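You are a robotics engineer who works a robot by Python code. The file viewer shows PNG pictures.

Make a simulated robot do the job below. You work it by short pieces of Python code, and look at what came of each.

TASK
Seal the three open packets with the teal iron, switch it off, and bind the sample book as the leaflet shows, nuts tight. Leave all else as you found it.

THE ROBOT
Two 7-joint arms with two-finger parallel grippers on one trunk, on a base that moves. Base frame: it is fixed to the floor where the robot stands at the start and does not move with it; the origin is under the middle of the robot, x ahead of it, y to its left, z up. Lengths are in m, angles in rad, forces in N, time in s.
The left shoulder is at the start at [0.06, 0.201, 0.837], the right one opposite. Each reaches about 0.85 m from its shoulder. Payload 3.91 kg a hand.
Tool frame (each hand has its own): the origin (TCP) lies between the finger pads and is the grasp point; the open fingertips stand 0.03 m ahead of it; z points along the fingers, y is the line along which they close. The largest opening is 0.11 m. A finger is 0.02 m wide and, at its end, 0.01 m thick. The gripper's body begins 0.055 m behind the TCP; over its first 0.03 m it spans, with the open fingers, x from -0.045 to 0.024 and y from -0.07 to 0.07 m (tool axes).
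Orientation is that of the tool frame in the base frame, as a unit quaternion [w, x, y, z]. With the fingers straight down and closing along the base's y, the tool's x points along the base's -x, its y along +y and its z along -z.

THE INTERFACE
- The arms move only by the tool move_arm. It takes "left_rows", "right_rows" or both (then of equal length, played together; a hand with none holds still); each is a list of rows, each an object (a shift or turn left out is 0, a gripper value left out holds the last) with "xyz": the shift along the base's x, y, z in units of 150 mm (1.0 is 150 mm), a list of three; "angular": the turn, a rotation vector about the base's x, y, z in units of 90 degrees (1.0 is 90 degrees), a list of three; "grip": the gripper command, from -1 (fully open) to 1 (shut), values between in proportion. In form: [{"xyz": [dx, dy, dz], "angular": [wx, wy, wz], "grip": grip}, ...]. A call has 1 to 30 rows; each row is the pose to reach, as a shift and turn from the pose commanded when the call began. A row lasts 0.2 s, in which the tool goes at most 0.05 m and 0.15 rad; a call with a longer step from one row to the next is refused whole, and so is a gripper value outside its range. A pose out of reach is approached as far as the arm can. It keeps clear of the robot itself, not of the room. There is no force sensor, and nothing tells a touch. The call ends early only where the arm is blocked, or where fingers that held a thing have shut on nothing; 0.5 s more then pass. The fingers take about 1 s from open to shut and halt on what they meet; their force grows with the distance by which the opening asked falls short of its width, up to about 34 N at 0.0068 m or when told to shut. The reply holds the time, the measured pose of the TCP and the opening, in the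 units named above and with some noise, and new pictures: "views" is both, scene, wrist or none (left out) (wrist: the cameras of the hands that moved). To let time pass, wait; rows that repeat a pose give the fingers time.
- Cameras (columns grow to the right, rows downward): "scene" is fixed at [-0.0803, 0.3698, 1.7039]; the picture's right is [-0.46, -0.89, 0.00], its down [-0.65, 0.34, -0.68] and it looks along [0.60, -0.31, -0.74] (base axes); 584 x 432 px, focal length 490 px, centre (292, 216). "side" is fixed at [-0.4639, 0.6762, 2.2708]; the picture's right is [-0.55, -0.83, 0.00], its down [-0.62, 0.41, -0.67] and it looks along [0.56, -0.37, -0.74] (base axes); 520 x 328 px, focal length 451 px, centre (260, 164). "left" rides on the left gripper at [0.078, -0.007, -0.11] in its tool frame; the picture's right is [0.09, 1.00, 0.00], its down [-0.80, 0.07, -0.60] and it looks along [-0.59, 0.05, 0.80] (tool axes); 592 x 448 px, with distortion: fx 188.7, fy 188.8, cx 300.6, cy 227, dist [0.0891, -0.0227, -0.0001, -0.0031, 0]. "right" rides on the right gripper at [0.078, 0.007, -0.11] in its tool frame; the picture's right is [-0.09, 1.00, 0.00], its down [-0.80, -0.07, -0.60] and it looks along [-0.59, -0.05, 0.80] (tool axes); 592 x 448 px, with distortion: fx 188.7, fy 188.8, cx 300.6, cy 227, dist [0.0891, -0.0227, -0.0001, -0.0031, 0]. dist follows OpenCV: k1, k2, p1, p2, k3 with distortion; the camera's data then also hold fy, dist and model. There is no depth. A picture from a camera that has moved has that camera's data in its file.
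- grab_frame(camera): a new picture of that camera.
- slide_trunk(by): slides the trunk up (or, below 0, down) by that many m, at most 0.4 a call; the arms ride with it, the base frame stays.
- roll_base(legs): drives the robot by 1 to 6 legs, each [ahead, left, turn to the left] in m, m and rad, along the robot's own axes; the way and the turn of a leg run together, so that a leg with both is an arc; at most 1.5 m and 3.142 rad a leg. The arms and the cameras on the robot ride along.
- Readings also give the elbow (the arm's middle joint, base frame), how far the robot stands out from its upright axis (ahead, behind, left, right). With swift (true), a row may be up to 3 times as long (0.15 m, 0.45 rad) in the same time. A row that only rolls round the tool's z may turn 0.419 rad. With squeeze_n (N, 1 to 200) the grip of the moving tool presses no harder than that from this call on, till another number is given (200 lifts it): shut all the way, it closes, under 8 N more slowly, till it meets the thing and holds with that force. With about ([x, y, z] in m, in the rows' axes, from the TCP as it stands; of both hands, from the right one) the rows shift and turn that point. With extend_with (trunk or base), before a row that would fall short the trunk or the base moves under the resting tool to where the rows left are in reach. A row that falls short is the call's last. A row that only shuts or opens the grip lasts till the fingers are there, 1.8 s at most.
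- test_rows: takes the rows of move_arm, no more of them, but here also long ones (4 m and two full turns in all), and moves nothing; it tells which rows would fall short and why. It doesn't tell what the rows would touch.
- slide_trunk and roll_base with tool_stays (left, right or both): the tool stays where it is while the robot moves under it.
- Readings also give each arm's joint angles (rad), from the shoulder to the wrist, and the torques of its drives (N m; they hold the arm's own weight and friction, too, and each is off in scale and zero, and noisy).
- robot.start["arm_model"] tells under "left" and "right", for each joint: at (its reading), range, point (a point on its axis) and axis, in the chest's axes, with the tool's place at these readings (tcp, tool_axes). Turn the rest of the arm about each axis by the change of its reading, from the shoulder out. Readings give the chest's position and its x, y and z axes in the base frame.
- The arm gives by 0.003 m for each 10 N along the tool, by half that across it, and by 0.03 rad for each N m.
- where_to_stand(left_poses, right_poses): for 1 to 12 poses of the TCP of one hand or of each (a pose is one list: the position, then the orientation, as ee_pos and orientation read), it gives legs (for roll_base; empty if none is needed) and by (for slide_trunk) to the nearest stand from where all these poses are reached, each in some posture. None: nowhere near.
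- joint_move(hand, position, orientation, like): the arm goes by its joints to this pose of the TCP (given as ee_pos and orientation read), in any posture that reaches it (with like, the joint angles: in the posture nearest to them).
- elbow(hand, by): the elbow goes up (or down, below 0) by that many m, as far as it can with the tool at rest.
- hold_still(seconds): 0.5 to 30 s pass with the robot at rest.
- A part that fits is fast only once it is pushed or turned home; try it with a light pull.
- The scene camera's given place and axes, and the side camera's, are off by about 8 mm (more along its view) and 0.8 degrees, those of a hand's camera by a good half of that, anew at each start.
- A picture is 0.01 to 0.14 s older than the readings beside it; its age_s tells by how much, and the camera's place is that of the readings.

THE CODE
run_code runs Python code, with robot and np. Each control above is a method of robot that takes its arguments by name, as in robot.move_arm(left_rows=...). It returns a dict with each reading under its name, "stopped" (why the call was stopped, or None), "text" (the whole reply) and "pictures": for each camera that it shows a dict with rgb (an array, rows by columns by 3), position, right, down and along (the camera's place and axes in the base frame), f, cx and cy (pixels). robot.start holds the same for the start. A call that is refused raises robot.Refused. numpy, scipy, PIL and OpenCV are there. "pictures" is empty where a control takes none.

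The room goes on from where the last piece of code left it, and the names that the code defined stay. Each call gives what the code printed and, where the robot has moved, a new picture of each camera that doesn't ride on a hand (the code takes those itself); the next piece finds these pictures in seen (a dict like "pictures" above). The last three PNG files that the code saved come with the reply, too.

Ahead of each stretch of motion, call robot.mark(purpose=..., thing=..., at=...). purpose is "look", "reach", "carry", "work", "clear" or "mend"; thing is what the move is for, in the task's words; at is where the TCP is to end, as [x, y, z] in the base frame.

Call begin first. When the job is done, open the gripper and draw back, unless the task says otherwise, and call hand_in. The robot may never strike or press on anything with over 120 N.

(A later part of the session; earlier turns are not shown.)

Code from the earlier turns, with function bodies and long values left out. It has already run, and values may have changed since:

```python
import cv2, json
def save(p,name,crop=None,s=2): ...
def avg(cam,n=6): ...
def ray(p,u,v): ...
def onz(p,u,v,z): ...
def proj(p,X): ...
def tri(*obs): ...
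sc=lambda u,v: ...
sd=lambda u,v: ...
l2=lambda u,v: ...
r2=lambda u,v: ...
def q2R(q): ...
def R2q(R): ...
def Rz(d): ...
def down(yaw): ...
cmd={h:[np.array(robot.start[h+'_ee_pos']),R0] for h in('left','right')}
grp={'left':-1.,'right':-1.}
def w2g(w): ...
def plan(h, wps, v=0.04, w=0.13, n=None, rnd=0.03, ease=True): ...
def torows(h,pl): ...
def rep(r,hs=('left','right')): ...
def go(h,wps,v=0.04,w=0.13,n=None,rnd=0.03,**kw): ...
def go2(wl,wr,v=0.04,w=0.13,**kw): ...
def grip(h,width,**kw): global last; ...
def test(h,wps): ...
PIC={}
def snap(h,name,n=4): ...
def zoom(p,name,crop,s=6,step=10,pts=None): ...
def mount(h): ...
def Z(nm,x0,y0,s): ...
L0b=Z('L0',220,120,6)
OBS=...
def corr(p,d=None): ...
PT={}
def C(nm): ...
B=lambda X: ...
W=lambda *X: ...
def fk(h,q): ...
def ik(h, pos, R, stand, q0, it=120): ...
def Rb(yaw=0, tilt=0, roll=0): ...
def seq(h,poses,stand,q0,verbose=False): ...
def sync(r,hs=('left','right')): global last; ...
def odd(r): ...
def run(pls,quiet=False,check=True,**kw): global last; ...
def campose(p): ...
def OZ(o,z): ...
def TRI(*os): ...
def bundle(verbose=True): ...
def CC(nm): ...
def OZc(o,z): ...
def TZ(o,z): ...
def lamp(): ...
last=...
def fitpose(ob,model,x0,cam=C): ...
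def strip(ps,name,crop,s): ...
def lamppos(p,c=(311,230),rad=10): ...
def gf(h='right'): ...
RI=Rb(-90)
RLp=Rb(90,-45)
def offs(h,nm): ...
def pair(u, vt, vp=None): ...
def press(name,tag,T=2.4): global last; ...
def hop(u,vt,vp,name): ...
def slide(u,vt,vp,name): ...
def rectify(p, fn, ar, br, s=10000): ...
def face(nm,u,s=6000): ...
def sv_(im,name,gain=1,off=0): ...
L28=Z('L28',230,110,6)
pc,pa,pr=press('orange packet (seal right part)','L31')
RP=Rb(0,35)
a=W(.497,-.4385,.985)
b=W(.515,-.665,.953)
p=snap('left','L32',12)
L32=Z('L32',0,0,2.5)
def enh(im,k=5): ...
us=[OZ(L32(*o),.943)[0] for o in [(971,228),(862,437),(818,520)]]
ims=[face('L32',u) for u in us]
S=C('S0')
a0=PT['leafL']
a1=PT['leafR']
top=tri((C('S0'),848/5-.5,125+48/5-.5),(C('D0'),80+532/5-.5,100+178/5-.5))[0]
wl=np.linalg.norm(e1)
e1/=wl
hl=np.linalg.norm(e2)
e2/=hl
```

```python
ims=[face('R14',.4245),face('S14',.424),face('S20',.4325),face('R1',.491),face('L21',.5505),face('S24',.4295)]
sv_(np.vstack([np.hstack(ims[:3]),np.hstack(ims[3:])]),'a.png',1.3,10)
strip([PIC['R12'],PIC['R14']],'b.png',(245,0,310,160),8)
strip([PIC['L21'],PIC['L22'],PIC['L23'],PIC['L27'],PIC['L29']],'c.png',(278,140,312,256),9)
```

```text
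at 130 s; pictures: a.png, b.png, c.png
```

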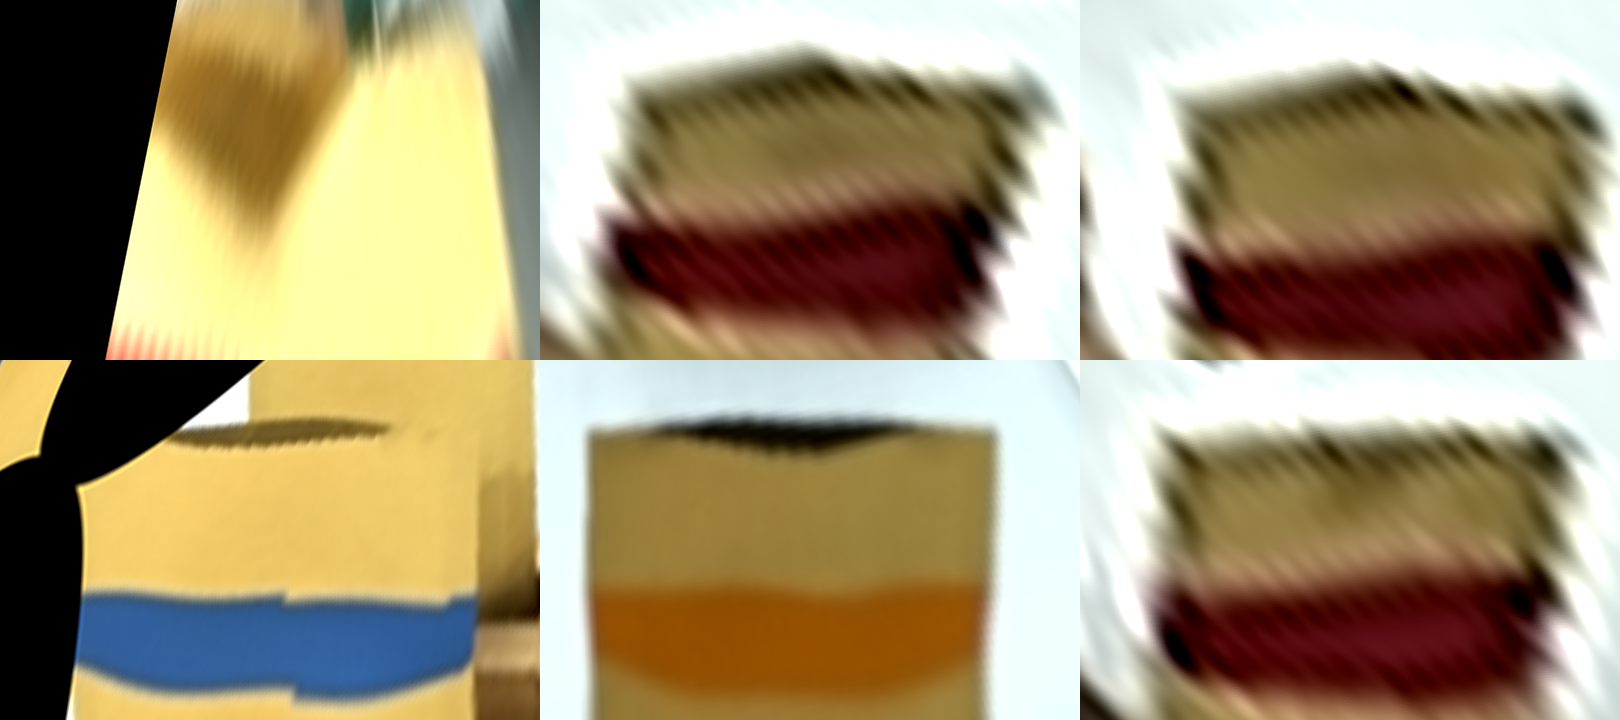

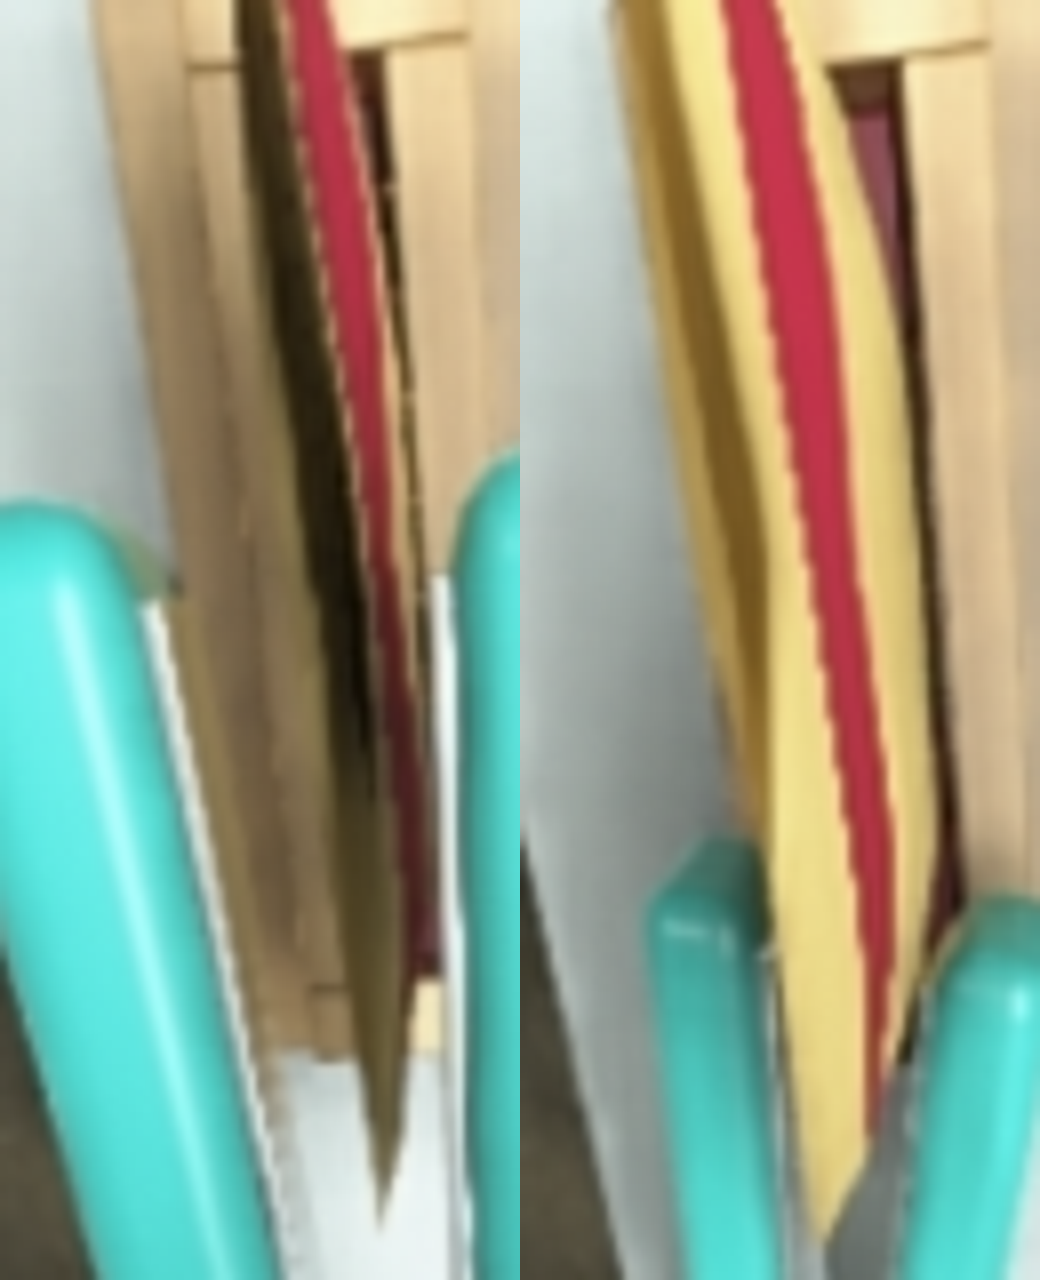

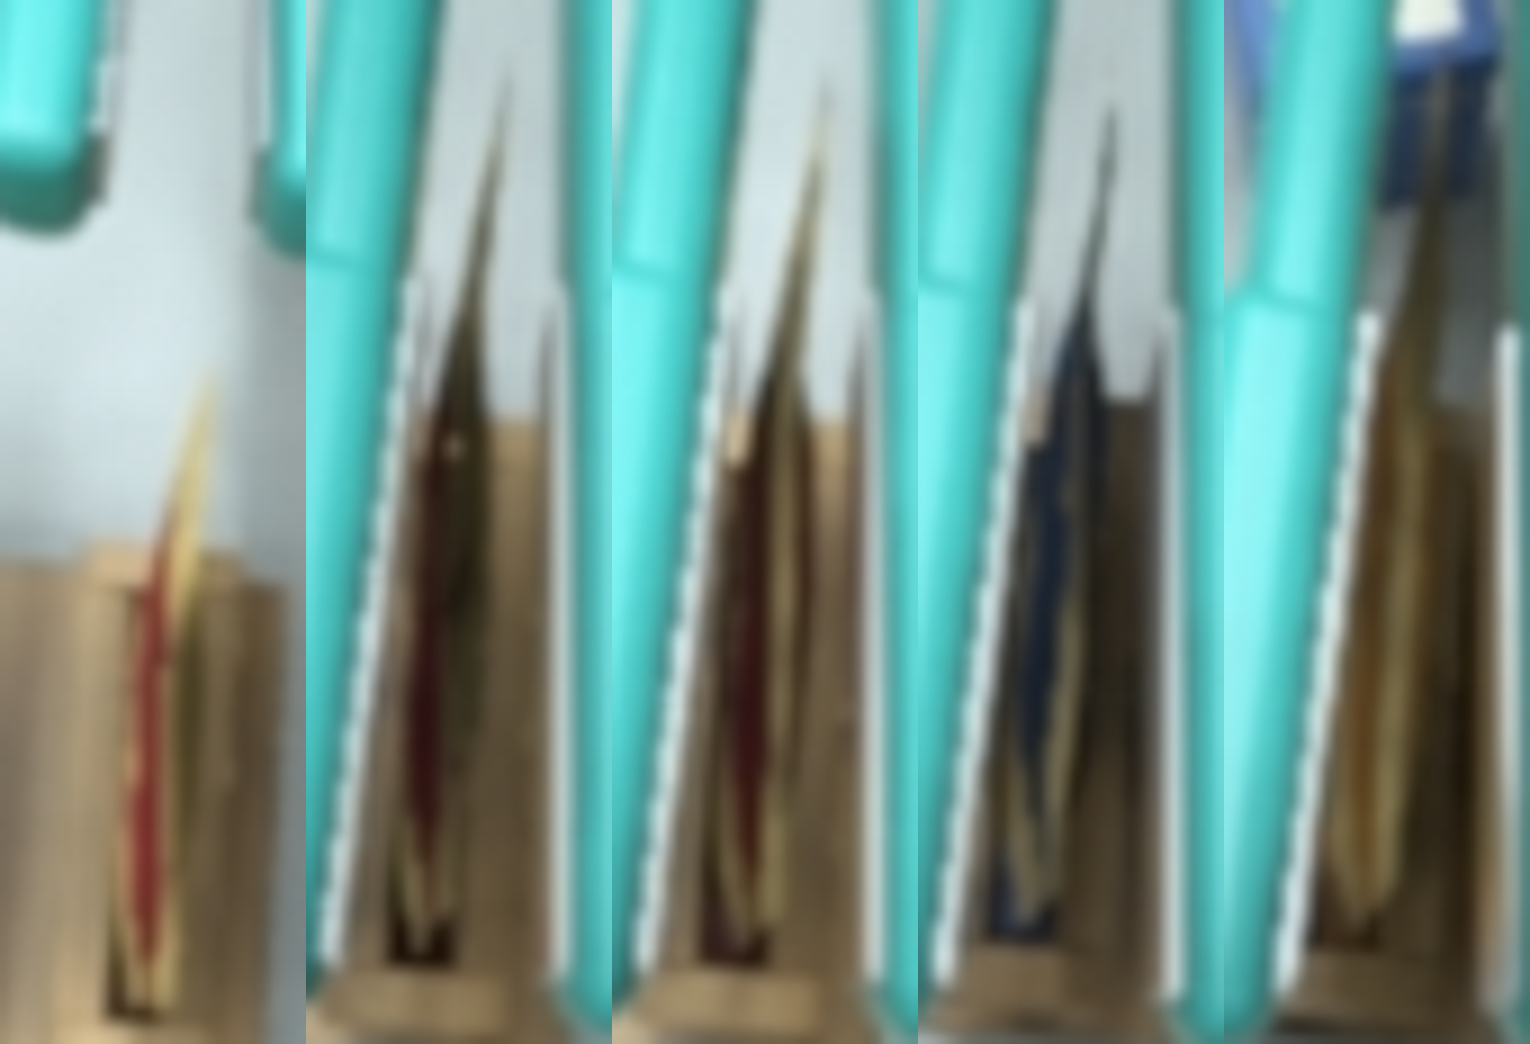

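```python
hg=np.array([.4615,-.7165,0]);RH=Rb(-90+3.3);ax=B(RH.apply([1,0,0]));ay=B(RH.apply([0,1,0]))
g=hg-.0086*ax+.0008*ay+[0,0,.8332]
robot.mark(purpose='carry',thing="teal iron, back to its place",at=W(g).tolist())
r=go('right',[(W(g+[.004,.004,.06]),RH),(W(g+[0,0,.008]),RH)],v=.03,quiet=True) if False else None
pl=plan('right',[(W(g+[.004,.004,.06]),RH),(W(g+[0,0,.006]),RH)],v=.03)+[(W(g),RH,1.)]
r=run({'right':pl})
grip('right',.036)
sw=hg+.0258*ax+.0078*ay
robot.mark(purpose='reach',thing="teal iron's switch",at=W(sw-.007*ax+[0,0,.862]).tolist())
r=go('right',[(W(g+[0,0,.033]),RH,.036),(W(sw-.007*ax+[0,0,.864]),RH,0.)],v=.014,rnd=.006)
p=snap('right','R33');zoom(CC('R33'),'a.png',(260,110,340,220),9,pts=[W(sw+[0,0,.8255])])
```

```text
right t 132.1 pos [0.6721, -0.5395, 0.8325] err mm [ 1.3 -1.1 -0.7] rot err [ 0.004 -0.001 -0.002] w 0.0222 
   q [0.178, 0.962, -0.508, 1.018, 0.113, 1.068, 0.689] tq [-5.72, -13.14, -0.97, -7.1, -0.07, -0.02, -0.05]
right t 133.0 width 0.0364 None
right t 134.6 pos [0.6661, -0.5096, 0.8628] err mm [-0.9  0.8 -1.2] rot err [-0.002  0.001  0.   ] w 0.0 
   q [0.084, 0.883, -0.527, 1.11, 0.087, 1.075, 0.744] tq [-5.96, -12.92, -1.02, -6.98, -0.05, -0.04, 0.06]
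at 135 s; pictures: scene, side, a.png
```

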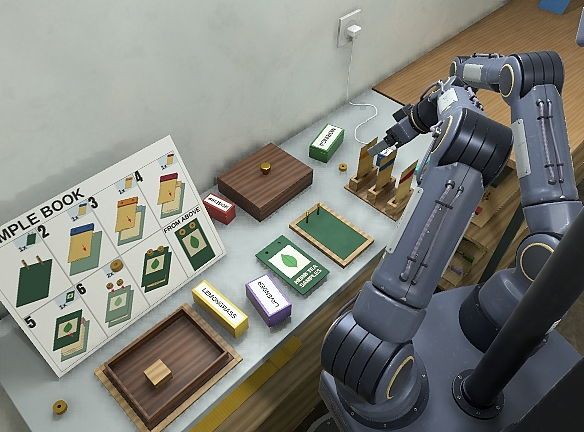

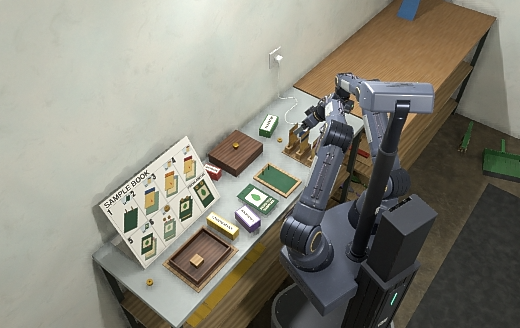

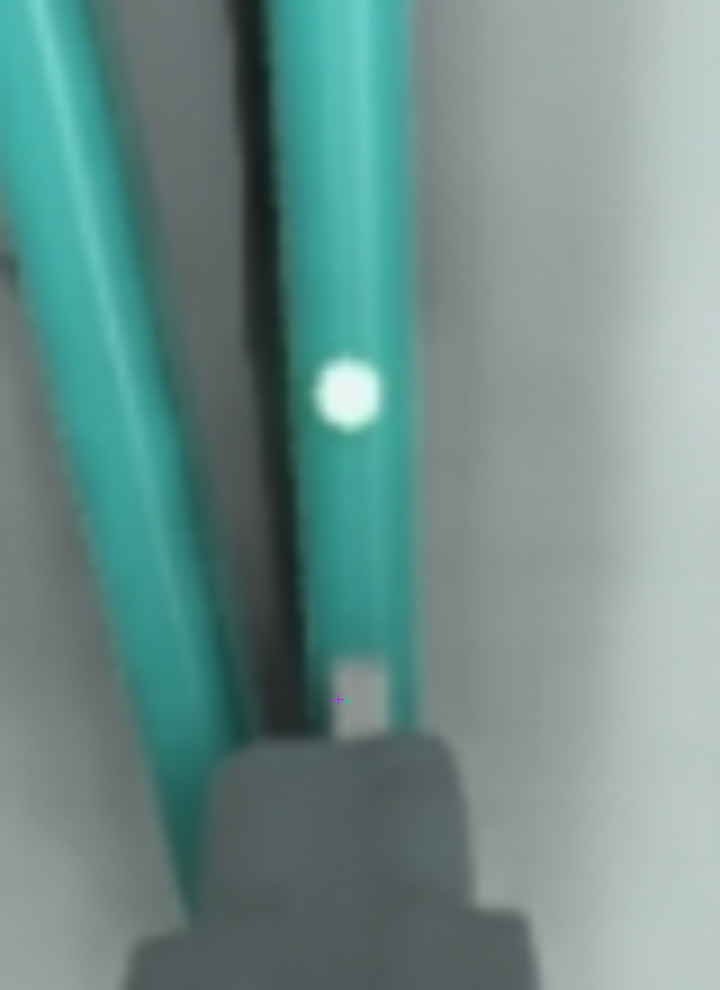

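```python
s0=sw-.006*ax+.0018*ay
robot.mark(purpose='work',thing="teal iron's switch (off)",at=W(s0+[0,.0095,.8525]).tolist())
pl=[(W(s0+[0,dv,z]),RH,1.) for dv,z in [(0,.858),(0,.8525),(.002,.8525),(.006,.8525),(.0095,.8525)]]
r=run({'right':pl})
p=snap('right','R34');zoom(p,'a.png',(260,110,340,220),7)
```

```text
right t 136.1 pos [0.6662, -0.5015, 0.8554] err mm [ 0.9 -1.7  2.9] rot err [-0.004 -0.002 -0.004] w 0.0 
   q [0.073, 0.89, -0.525, 1.134, 0.087, 1.044, 0.757] tq [-5.86, -10.22, 0.04, -3.53, 0.24, 0.31, 0.04]
at 136 s; pictures: scene, side, a.png
```

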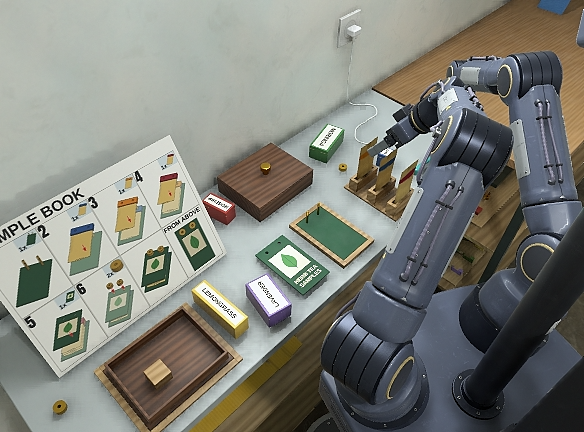

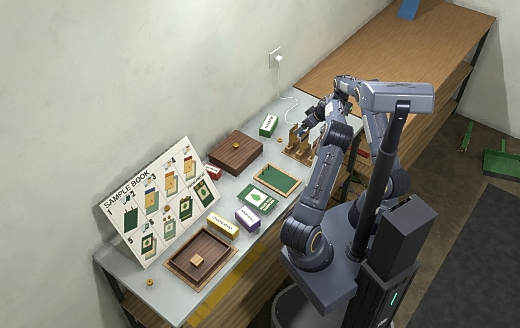

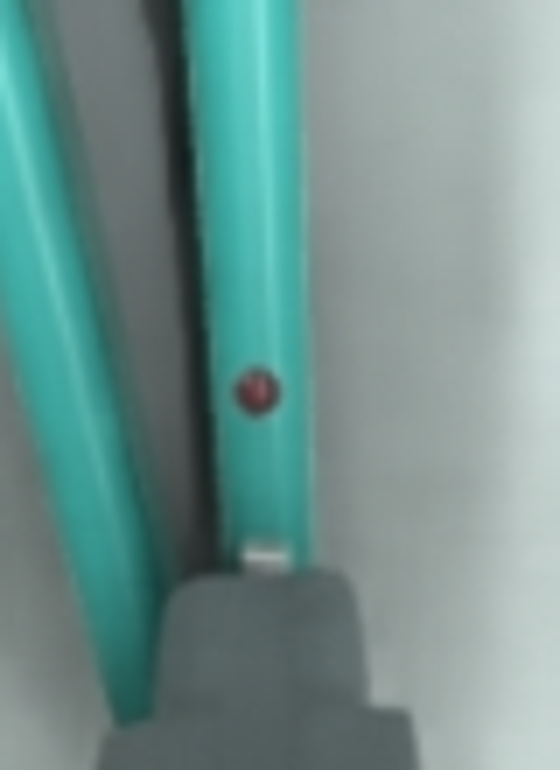

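```python
cmd['left'][0]=cmd['left'][0]+W(-.0019,.0009,-.00075);PIC['L32']['cmd']=(cmd['left'][0].copy(),cmd['left'][1])
L32b=Z('L32',200,60,6)
print(OZc(L32b(866,690),.943),OZc(L32b(297,640),.943))
zoom(PIC['L32'],'a.png',(390,100,592,170),7);zoom(snap('scene','S34',8),'b.png',(250,190,380,300),9)
RQ=Rb(0,55,180)
print(B(RQ.apply([0,0,1])),B(RQ.apply([1,0,0])),B((RQ*RP.inv()).apply([0,0,-1])))
c=W(.4905,-.4385,.910);tp=c-RP.apply([0,0,.018])
q=W(.458,-.2436,.83)-RQ.apply([0,0,.018])
test('left',[(tp,RP),(tp+[0,0,.05],RP),(tp+W(-.02,.11,.05),RP),(tp+W(-.04,.17,.03),Rb(0,45,-90)),(q+W(-.02,0,.04),Rb(0,55,-179.9)),(q,Rb(0,55,-179.9))])
```

```text
[ 0.4906 -0.4045  0.943 ] [ 0.4915 -0.4731  0.943 ]
[ 0.8192  0.     -0.5736] [0.5736 0.     0.8192] [ 1.  0. -0.]
left hand would fall short: row 4, 5, 6 (row 4: the arm would meet the robot's body; short by 0.01 m and 0.244 rad; another posture of the arm reaches the last pose; with extend_with the robot looks for a place from which the rows are in reach)
at 136 s; pictures: scene, side, a.png, b.png
```

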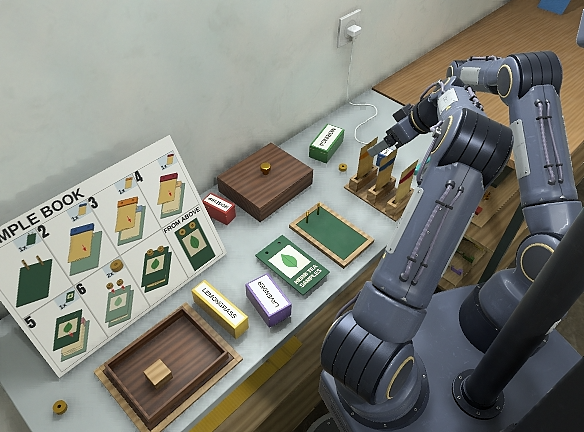

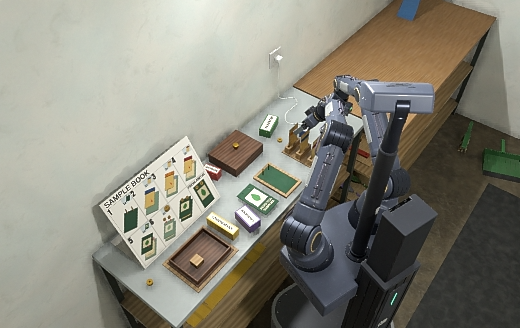

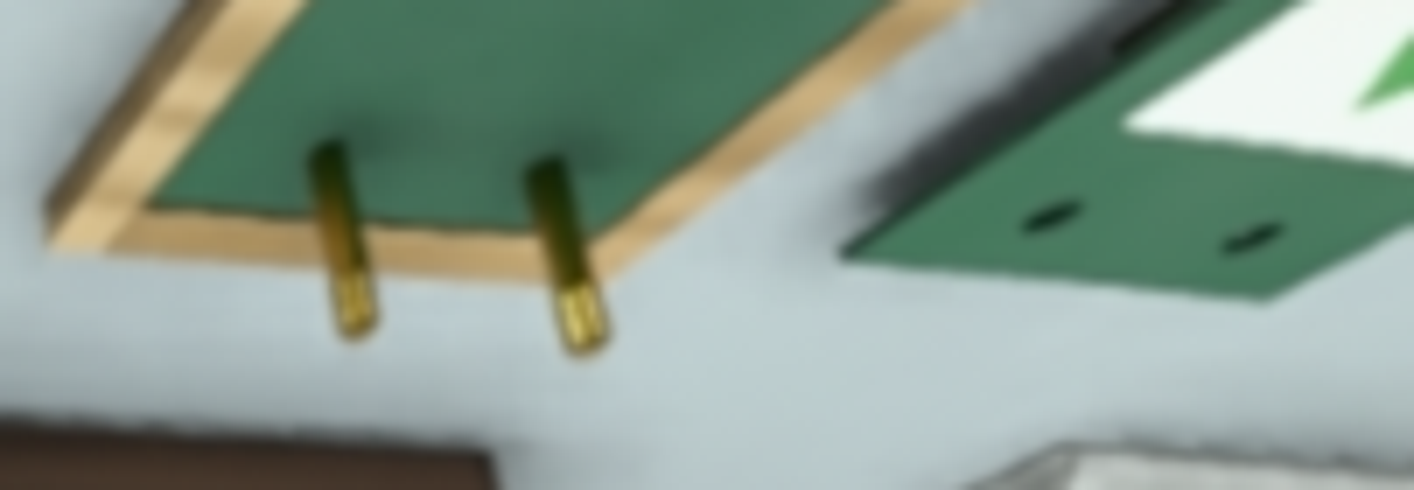

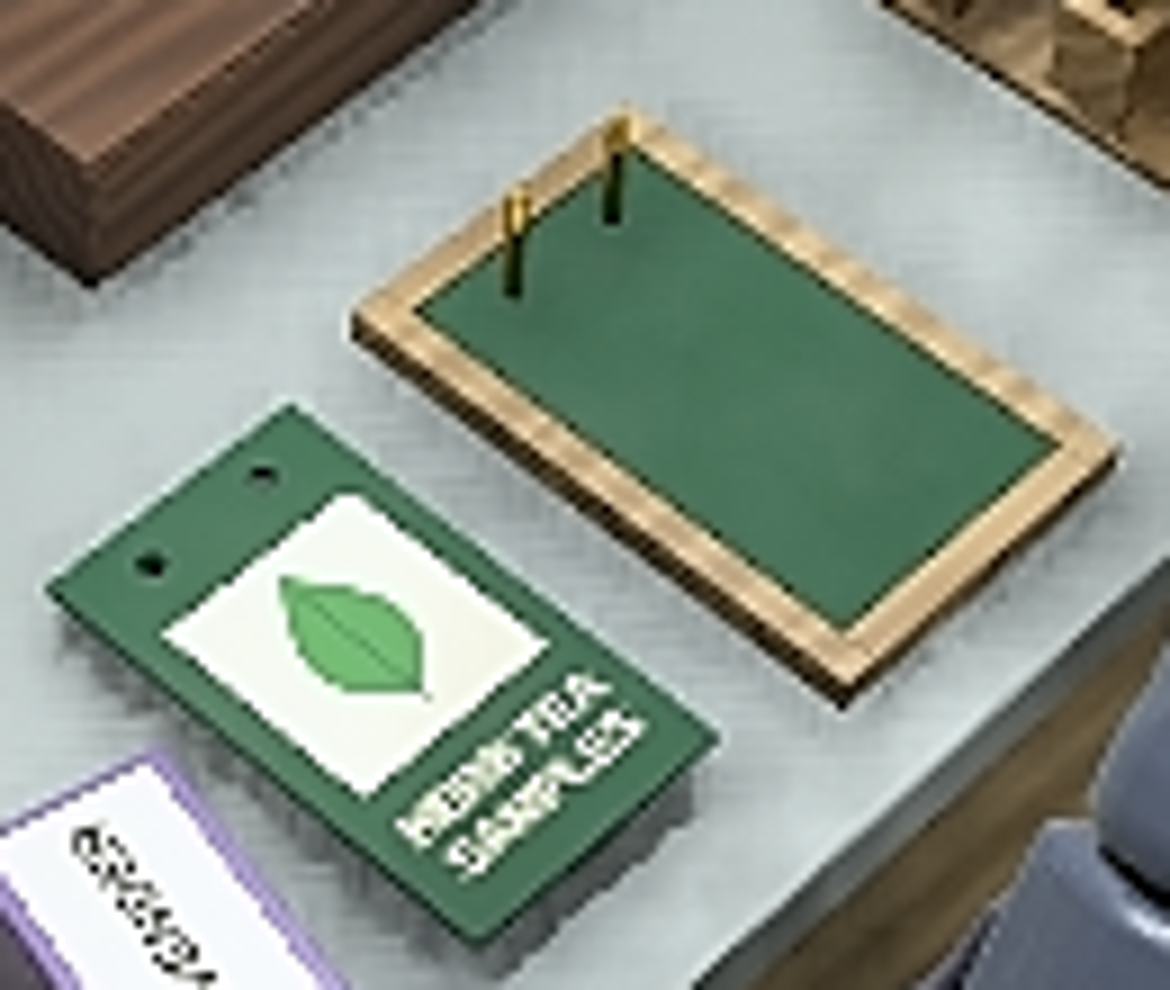

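```python
La=Z('L32',390,100,7);Sb=Z('S34',250,190,9)
OBS['postRt']+=[La(356,322),Sb(619,120)];OBS['postLt']+=[La(584,338),Sb(516,195)];OBS['postRb']+=[La(327,158),Sb(611,219)];OBS['postLb']+=[La(544,173),Sb(513,291)]
OBS['covFR']+=[La(840,260),Sb(291,402)];OBS['covFL']+=[La(1270,301),Sb(45,589)];OBS['covhR']+=[La(1052,216),Sb(262,472)];OBS['covhL']+=[La(1252,238),Sb(150,565)];OBS['covNL']+=[Sb(475,948)]
OBS['jigFL']+=[La(607,285)];OBS['jigFR']=[La(45,250),Sb(625,105),L0b(303,787)]
bundle(['postRt','postLt','postRb','postLb','covFR','covFL','covNL','covNR','covhR','covhL','jigFL','jigFR','jigNL','jigNR','nut1','nut2','brdNL','brdFL'])
def tst(h,wps):
    return robot.test_rows(**{h+'_rows':torows(h,[(np.array(w[0]),w[1],grp[h]) for w in wps])})['text']
for t in (35,40,45):
  for sg in (-1,1):
    A=Rb(0,t);Q=Rb(0,90-t,180);tp=c-A.apply([0,0,.018]);q=W(.458,-.2436,.83)-Q.apply([0,0,.018])
    print(t,sg,tst('left',[(tp,A),(tp+[0,0,.05],A),(tp+W(.0,.11,.05),A),(tp+W(.0,.17,.03),Rb(0,42,90*sg)),(q+W(.0,0,.06),Q),(q,Q)]))
```

```text
scene [-0.0001  0.0062 -0.0132 -0.0055  0.0086 -0.0266]
side [-0.0004  0.0031  0.0014  0.0076  0.0004 -0.005 ]
left [ 0.0015 -0.0026  0.0065 -0.0012  0.0149 -0.0018]
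right [ 0.0018 -0.001   0.0124 -0.0065  0.0019  0.0027]
tip [0.0093 0.0264]
jigNR [ 0.4033 -0.3007  0.8103]
jigNL [ 0.4024 -0.189   0.8094]
jigFL [ 0.5765 -0.1881  0.8123]
brdNL [ 0.415  -0.2011  0.8116]
brdFL [ 0.5652 -0.2008  0.8126]
covNR [ 0.4145 -0.153   0.8127]
covNL [ 0.4147 -0.0657  0.8125]
covFR [ 0.566  -0.1531  0.8129]
covFL [ 0.5659 -0.0656  0.8128]
covhR [ 0.5522 -0.1296  0.8144]
covhL [ 0.5525 -0.0891  0.8136]
nut2 [ 0.6238 -0.4449  0.8137]
nut1 [0.5575 0.4203 0.8155]
postLt [ 0.5526 -0.2245  0.8493]
postRt [ 0.5522 -0.2647  0.8495]
postLb [ 0.5519 -0.2247  0.8136]
postRb [ 0.552  -0.2642  0.8134]
jigFR [ 0.5781 -0.3002  0.8122]
rms 0.2521465742256627 []
tool [-0.5 -0.   0.1 -0.9 -0.2  0.3  0.2  0.2  0.1  0.2 -0.   0.4  0.2 -0.3
 -0.1 -0.4  0.3 -0.1  0.4  0.4 -0.4  0.1]
35 -1 every row is in reach
35 1 every row is in reach
40 -1 every row is in reach
40 1 every row is in reach
45 -1 every row is in reach
45 1 every row is in reach
at 136 s; pictures: scene, side
```

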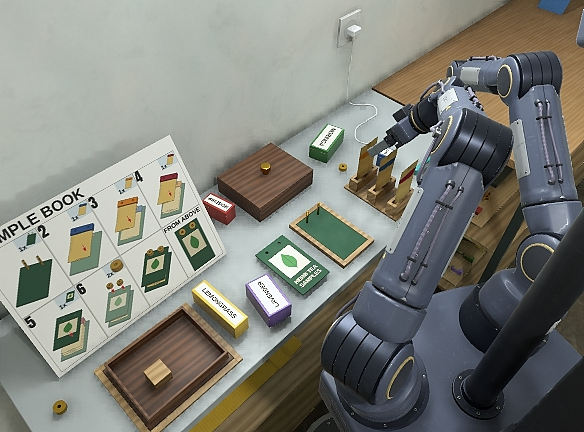

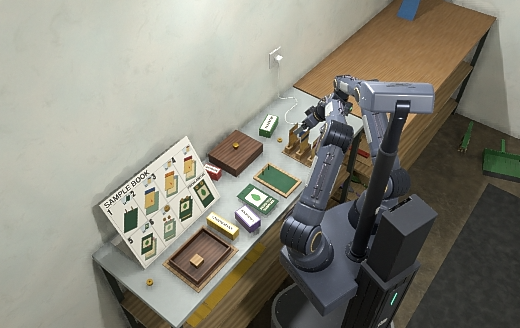

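```python
c=W(.491,-.4388,.912);tp=c-RP.apply([0,0,.018])
robot.mark(purpose='reach',thing="blue packet",at=tp.tolist())
r=go2([(tp,RP,.086)],[(cmd['right'][0]+W(0,-.001,.025),RH),(W(.45,-.70,.95),RH,.05)],v=.02)
pa=snap('left','L35');offs('left','L35')
grip('left',.066)
p=snap('left','L36');strip([pa,p],'a.png',(160,0,440,290),2.8);zoom(snap('right','R36'),'b.png',(200,0,400,260),3)
```

```text
left t 138.1 pos [0.5958, -0.263, 0.927] err mm [-0.2 -1.5  0.3] rot err [ 0.006 -0.002 -0.002] w 0.0864 
   q [-1.201, 1.189, -0.553, 1.258, -0.37, 0.857, 1.426] tq [-2.5, -12.88, -2.25, -7.24, -0.72, -0.01, -0.02]
right t 138.1 pos [0.6512, -0.5205, 0.9492] err mm [ 0.5 -1.7 -0.8] rot err [0.003 0.001 0.003] w 0.0495 
   q [0.042, 0.737, -0.552, 1.084, 0.049, 1.244, 0.733] tq [-5.59, -11.4, -0.57, -7.8, -0.03, -0.01, 0.03]
left ee-cmd [-0.649  -1.3375  0.2553] cam-cmd [-0.0753  0.1121  1.2393] [ 0.0018 -0.0019 -0.0026]
left t 139.2 width 0.069 None
at 139 s; pictures: scene, side, a.png, b.png
```

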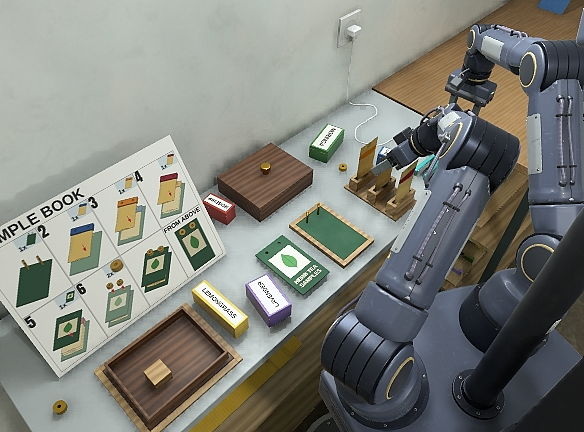

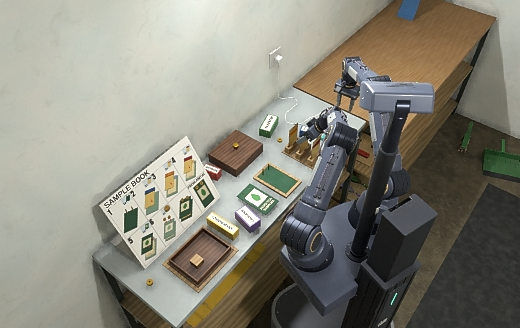

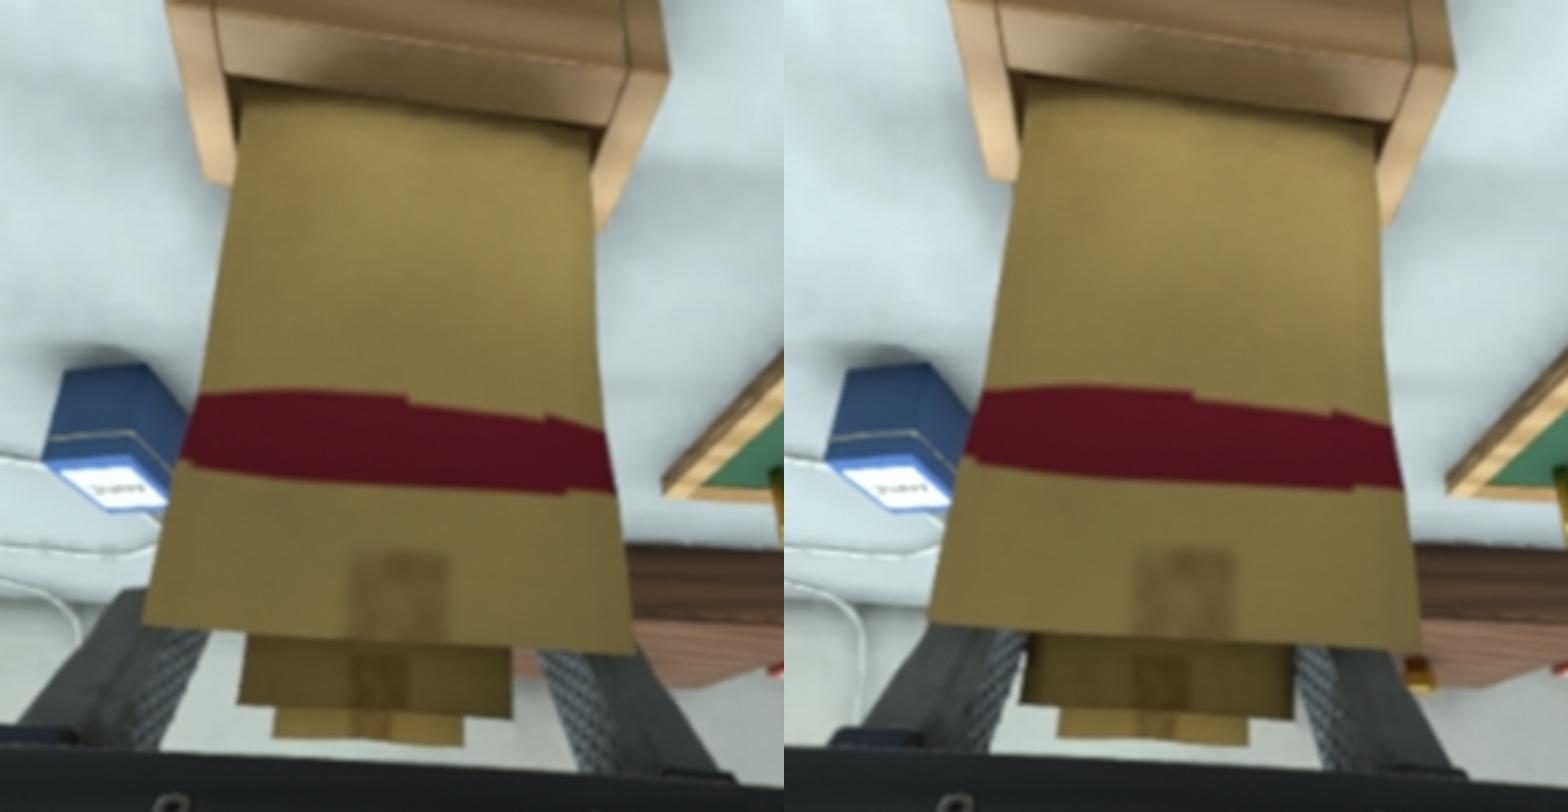

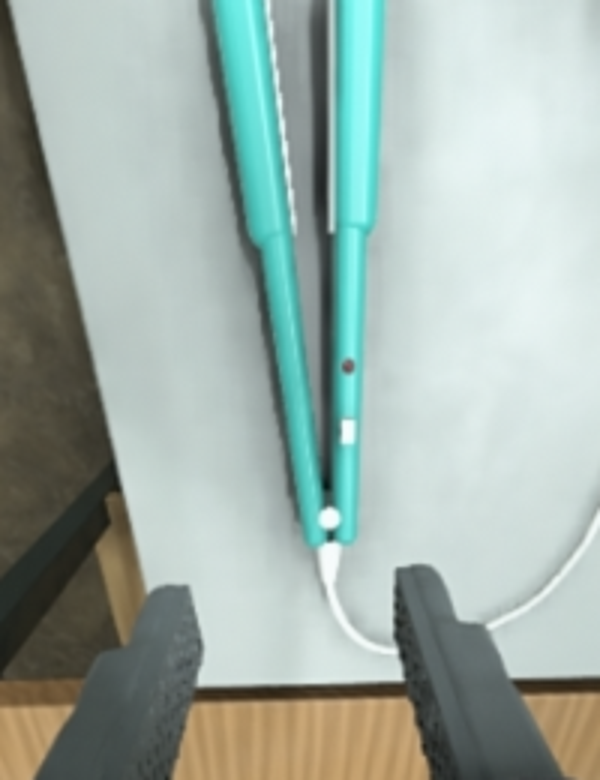

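```python
robot.mark(purpose='carry',thing="blue packet",at=(W(.458,-.2446,.83)-RQ.apply([0,0,.018])).tolist())
r=go('left',[(tp+[0,0,.05],RP),(tp+W(0,.11,.05),RP)],v=.025,rnd=.008)
p=snap('left','L37',8);offs('left','L37');save(p,'a.png',s=2.5)
im=face('L35',.4297,10000);g=im.mean(2);bg=cv2.GaussianBlur(g,(0,0),4);m=np.median(g[150:330,150:750]);sv_(np.vstack([im*1.6,np.repeat((128+(bg-m)*14)[...,None],3,2)]),'b.png')
```

```text
left t 141.3 pos [0.5599, -0.1595, 0.9776] err mm [-0.8 -2.2  0.9] rot err [ 0.007  0.001 -0.002] w 0.069 
   q [-1.295, 0.871, -0.658, 1.669, -0.457, 0.742, 1.398] tq [-1.71, -8.54, -2.07, -7.32, -0.64, 0.0, 0.0]
left ee-cmd [-1.4704 -1.7913  0.8553] cam-cmd [-1.7069 -1.1636  1.5892] [ 0.0062 -0.0013 -0.0044]
at 141 s; pictures: scene, side, a.png, b.png
```

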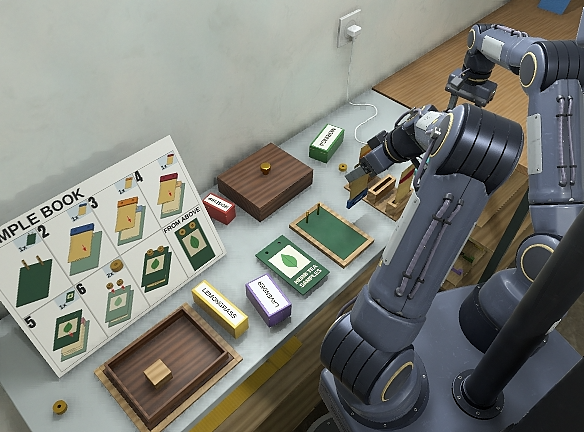

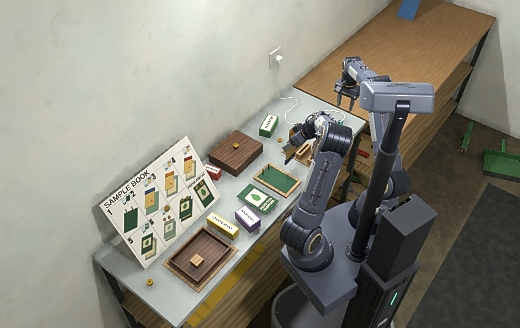

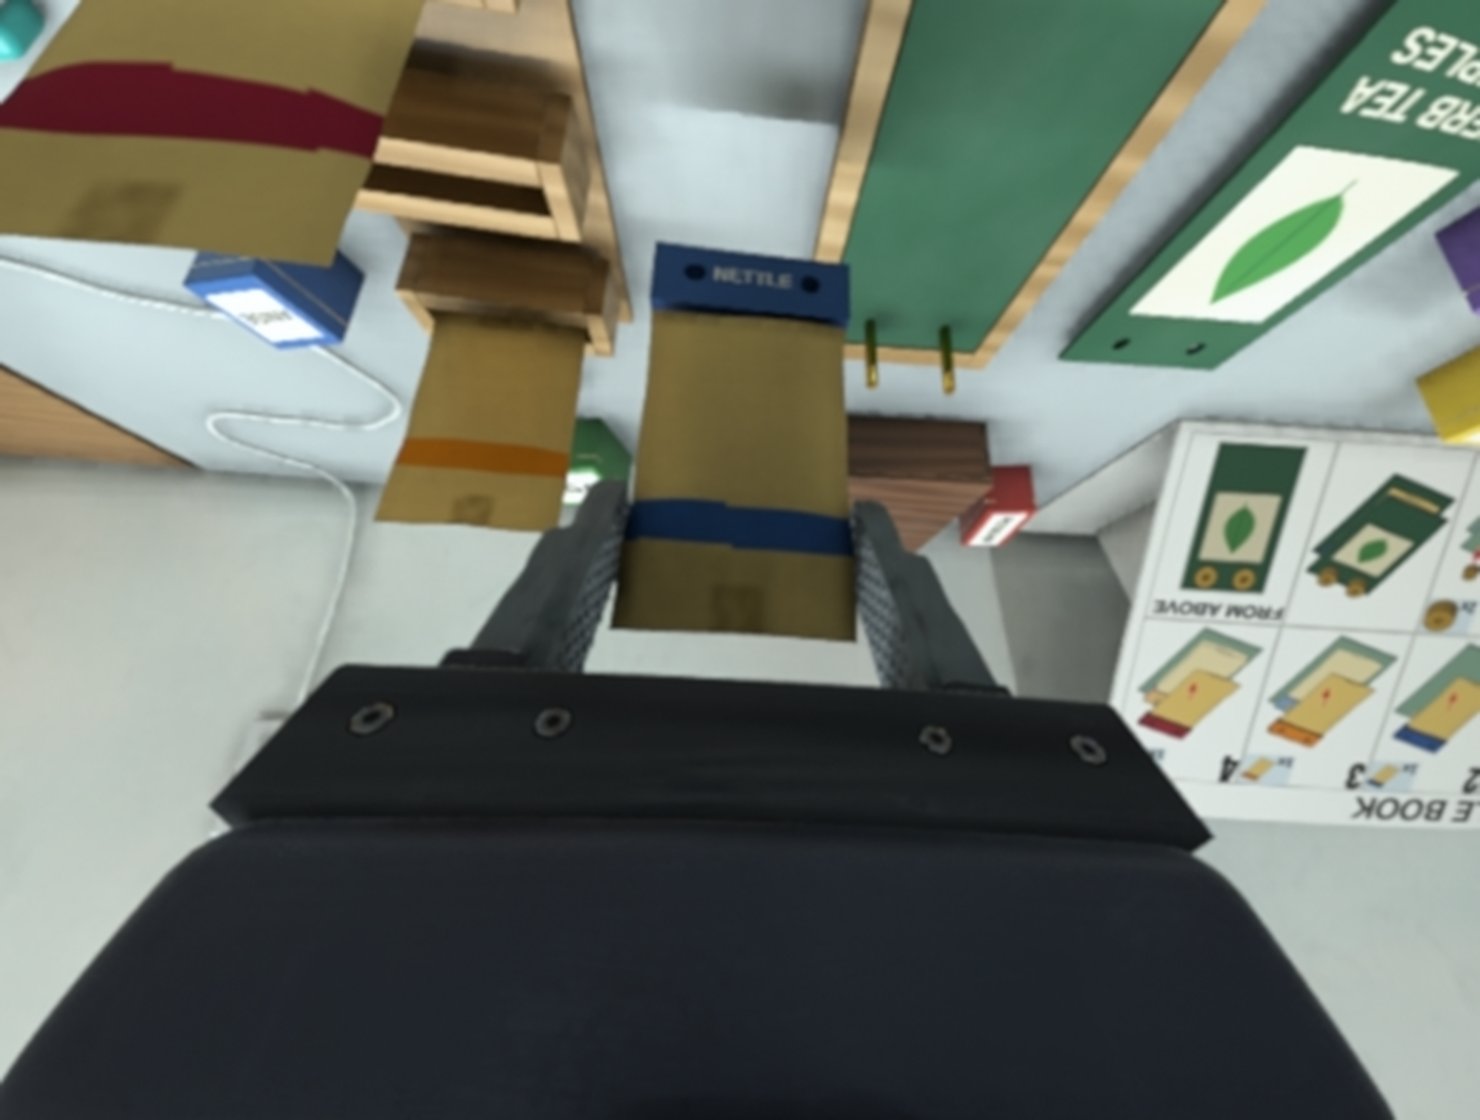

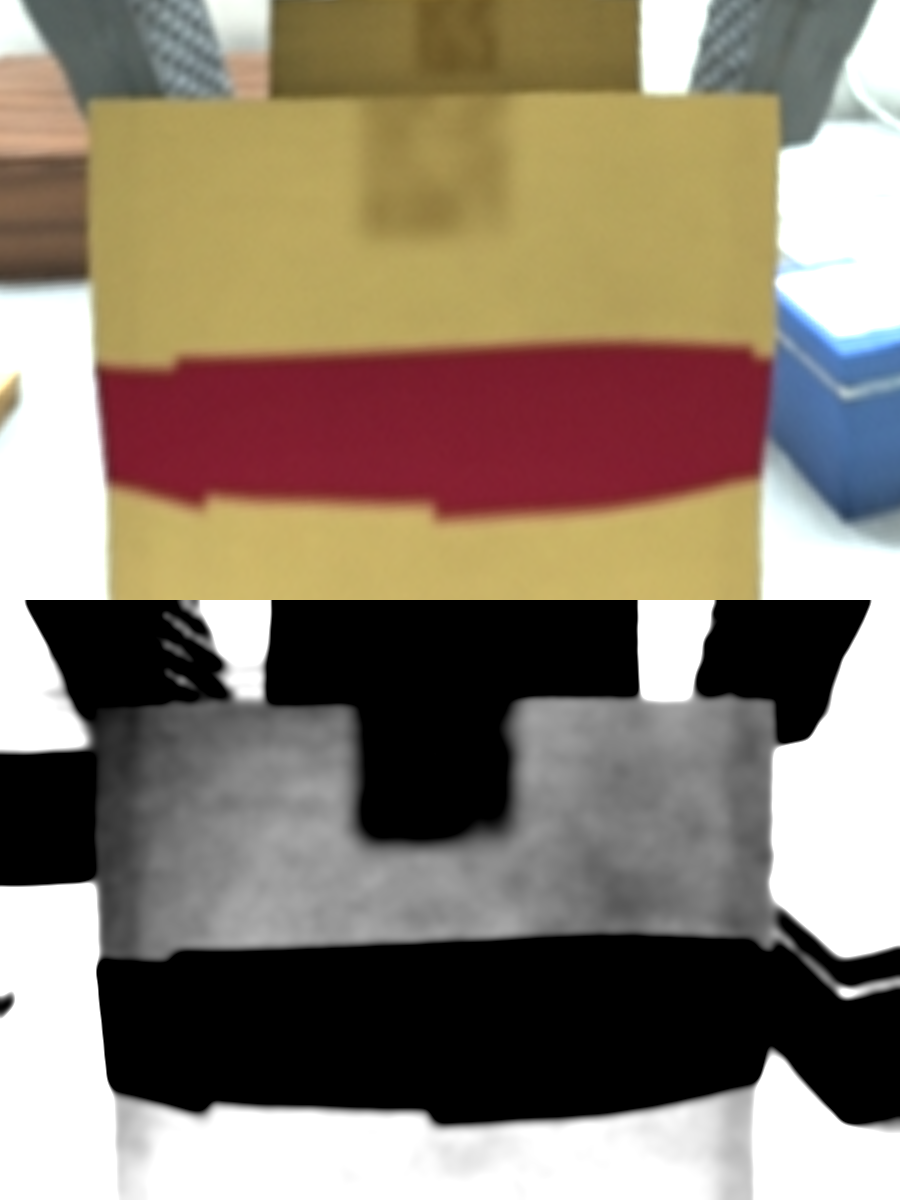

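```python
zoom(PIC['L37'],'a.png',(250,88,400,168),10)
def blob(p,c,rad=5,ch=None,dark=True):
    a=np.asarray(p['rgb']).astype(float);a=a.mean(2) if ch is None else a[...,ch]
    c=np.array(c,float)
    for i in range(6):
        ys,xs=np.mgrid[:a.shape[0],:a.shape[1]];d=np.hypot(xs-c[0],ys-c[1]);m=d<rad
        bgv=np.median(a[(d>rad-1)&(d<rad+.7)]);w=(bgv-a) if dark else (a-bgv);w=np.clip(w-.35*w[m].max(),0,.35*w[m].max())*m
        c=np.array([(xs*w).sum(),(ys*w).sum()])/w.sum()
    return c,2*np.sqrt((w/w.max()).sum()/np.pi)
def toolplane(uv,p0,n,cam='TL'):
    o,d=ray(C(cam),*uv);return o+d*((p0-o)@n)/(d@n)
nrm=RP.inv().apply(W(-1,0,0));dn=RP.inv().apply([0,0,-1]);p0=np.array([0,0,.018])+nrm*.0035
hs=[blob(PIC['L37'],c_,5.5,2) for c_ in [(277.5,108.5),(324,113.5)]];print(hs)
H=[toolplane(h[0],p0,nrm) for h in hs];print(H,np.linalg.norm(H[0]-H[1]),[(h-p0)@dn for h in H])
```

```text
[(array([277.6431, 108.417 ]), np.float64(6.971104078884592)), (array([323.6444, 113.4663]), np.float64(6.504089073554957))]
[array([ 0.0566, -0.0207,  0.0928]), array([0.057 , 0.0195, 0.0933])] 0.04025159825793207 [np.float64(0.09374255135632512), np.float64(0.09432084440649793)]
at 141 s; pictures: a.png
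```

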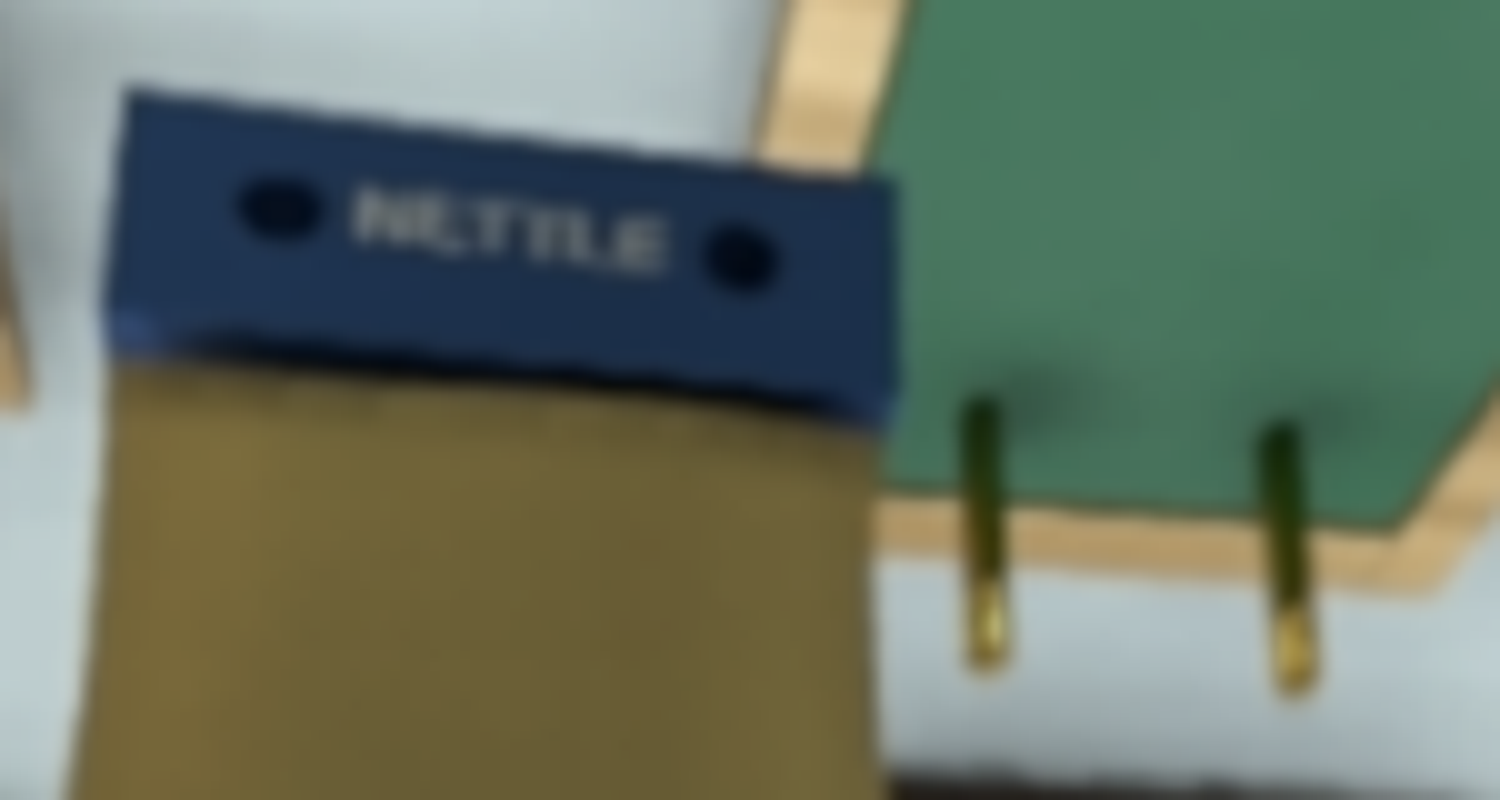

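```python
Lc=Z('L37',250,88,10)
OBS['postRt']+=[Lc(988,660)];OBS['postLt']+=[Lc(1296,683)];OBS['postRb']+=[Lc(980,411)];OBS['postLb']+=[Lc(1278,435)]
POST=np.array([.5523,-.2446,.8494])
Hm=(H[0]+H[1])/2
def placepose(Hm,du,z,R=RQ,dv=0): return W(POST[0]+du,POST[1]+dv,z)-R.apply(Hm)   # z: height of the header's upper face
hv=placepose(Hm,-.034,.866);print(B(hv),B(cmd['left'][0]))
def rollpath(hv): return [(W(.485,-.29,.975),Rb(0,38,-35)),(W(.48,-.26,.955),Rb(0,42,-100)),(W(.455,-.248,.915),Rb(0,47,-165)),(hv,RQ)]
print(tst('left',rollpath(hv)+[(placepose(Hm,0,.86),RQ),(placepose(Hm,0,.832),RQ),(placepose(Hm,-.03,.86),RQ)]))
```

```text
[ 0.4095 -0.2452  0.8728] [ 0.4807 -0.3288  0.9767]
left hand would fall short: row 3, 4 (row 3: the arm would meet the robot's body; short by 0.048 m and 1.134 rad; another posture of the arm reaches the last pose; with extend_with the robot looks for a place from which the rows are in reach)
at 141 s; pictures: scene, side
```

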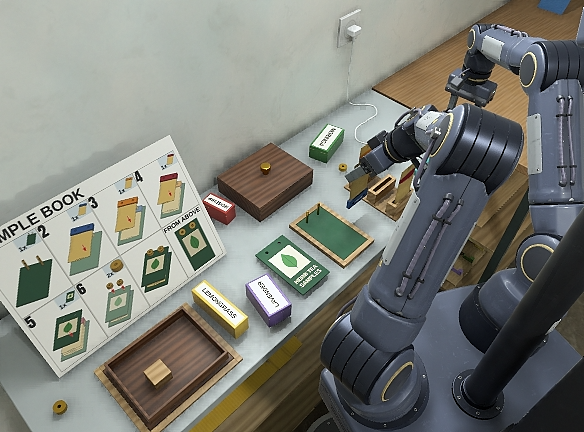

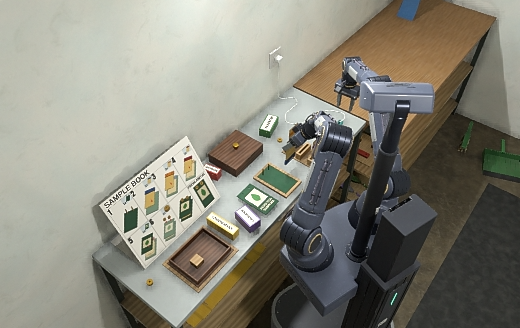

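```python
print(last['left_elbow'])
fin=[(placepose(Hm,0,.86),RQ),(placepose(Hm,0,.832),RQ)]
for sg in(-1,1):
  for nm,pth in [('A',[(W(.49,-.27,.96),Rb(0,35,90*sg)),(W(.48,-.245,.93),Rb(0,38,179*sg)),(hv,RQ)]),
               ('B',[(W(.49,-.27,.96),Rb(0,42,90*sg)),(placepose(Hm,0,.89),RQ),(hv,RQ)]),
               ('C',[(W(.49,-.27,.96),Rb(0,42,90*sg)),(placepose(Hm,0,.89),RQ)]),
               ('D',[(W(.48,-.26,.96),Rb(-25,40,90*sg)),(W(.45,-.235,.92),Rb(-20,50,170*sg)),(hv,RQ)])]:
    print(sg,nm,tst('left',pth+fin)[:150])
w=robot.where_to_stand(left_poses=[list(hv)+R2q(RQ),list(fin[1][0])+R2q(RQ)]);print(w['text'])
```

```text
[0.228, -0.0532, 1.316]
-1 A left hand would fall short: row 2, 3 (row 2: the arm would meet the robot's body; short by 0.013 m and 0.506 rad; another posture of the arm reaches t
-1 B every row is in reach
-1 C every row is in reach
-1 D every row is in reach
1 A every row is in reach
1 B every row is in reach
1 C every row is in reach
1 D every row is in reach
legs: []
by: 0.0
at 141 s; pictures: scene, side
```

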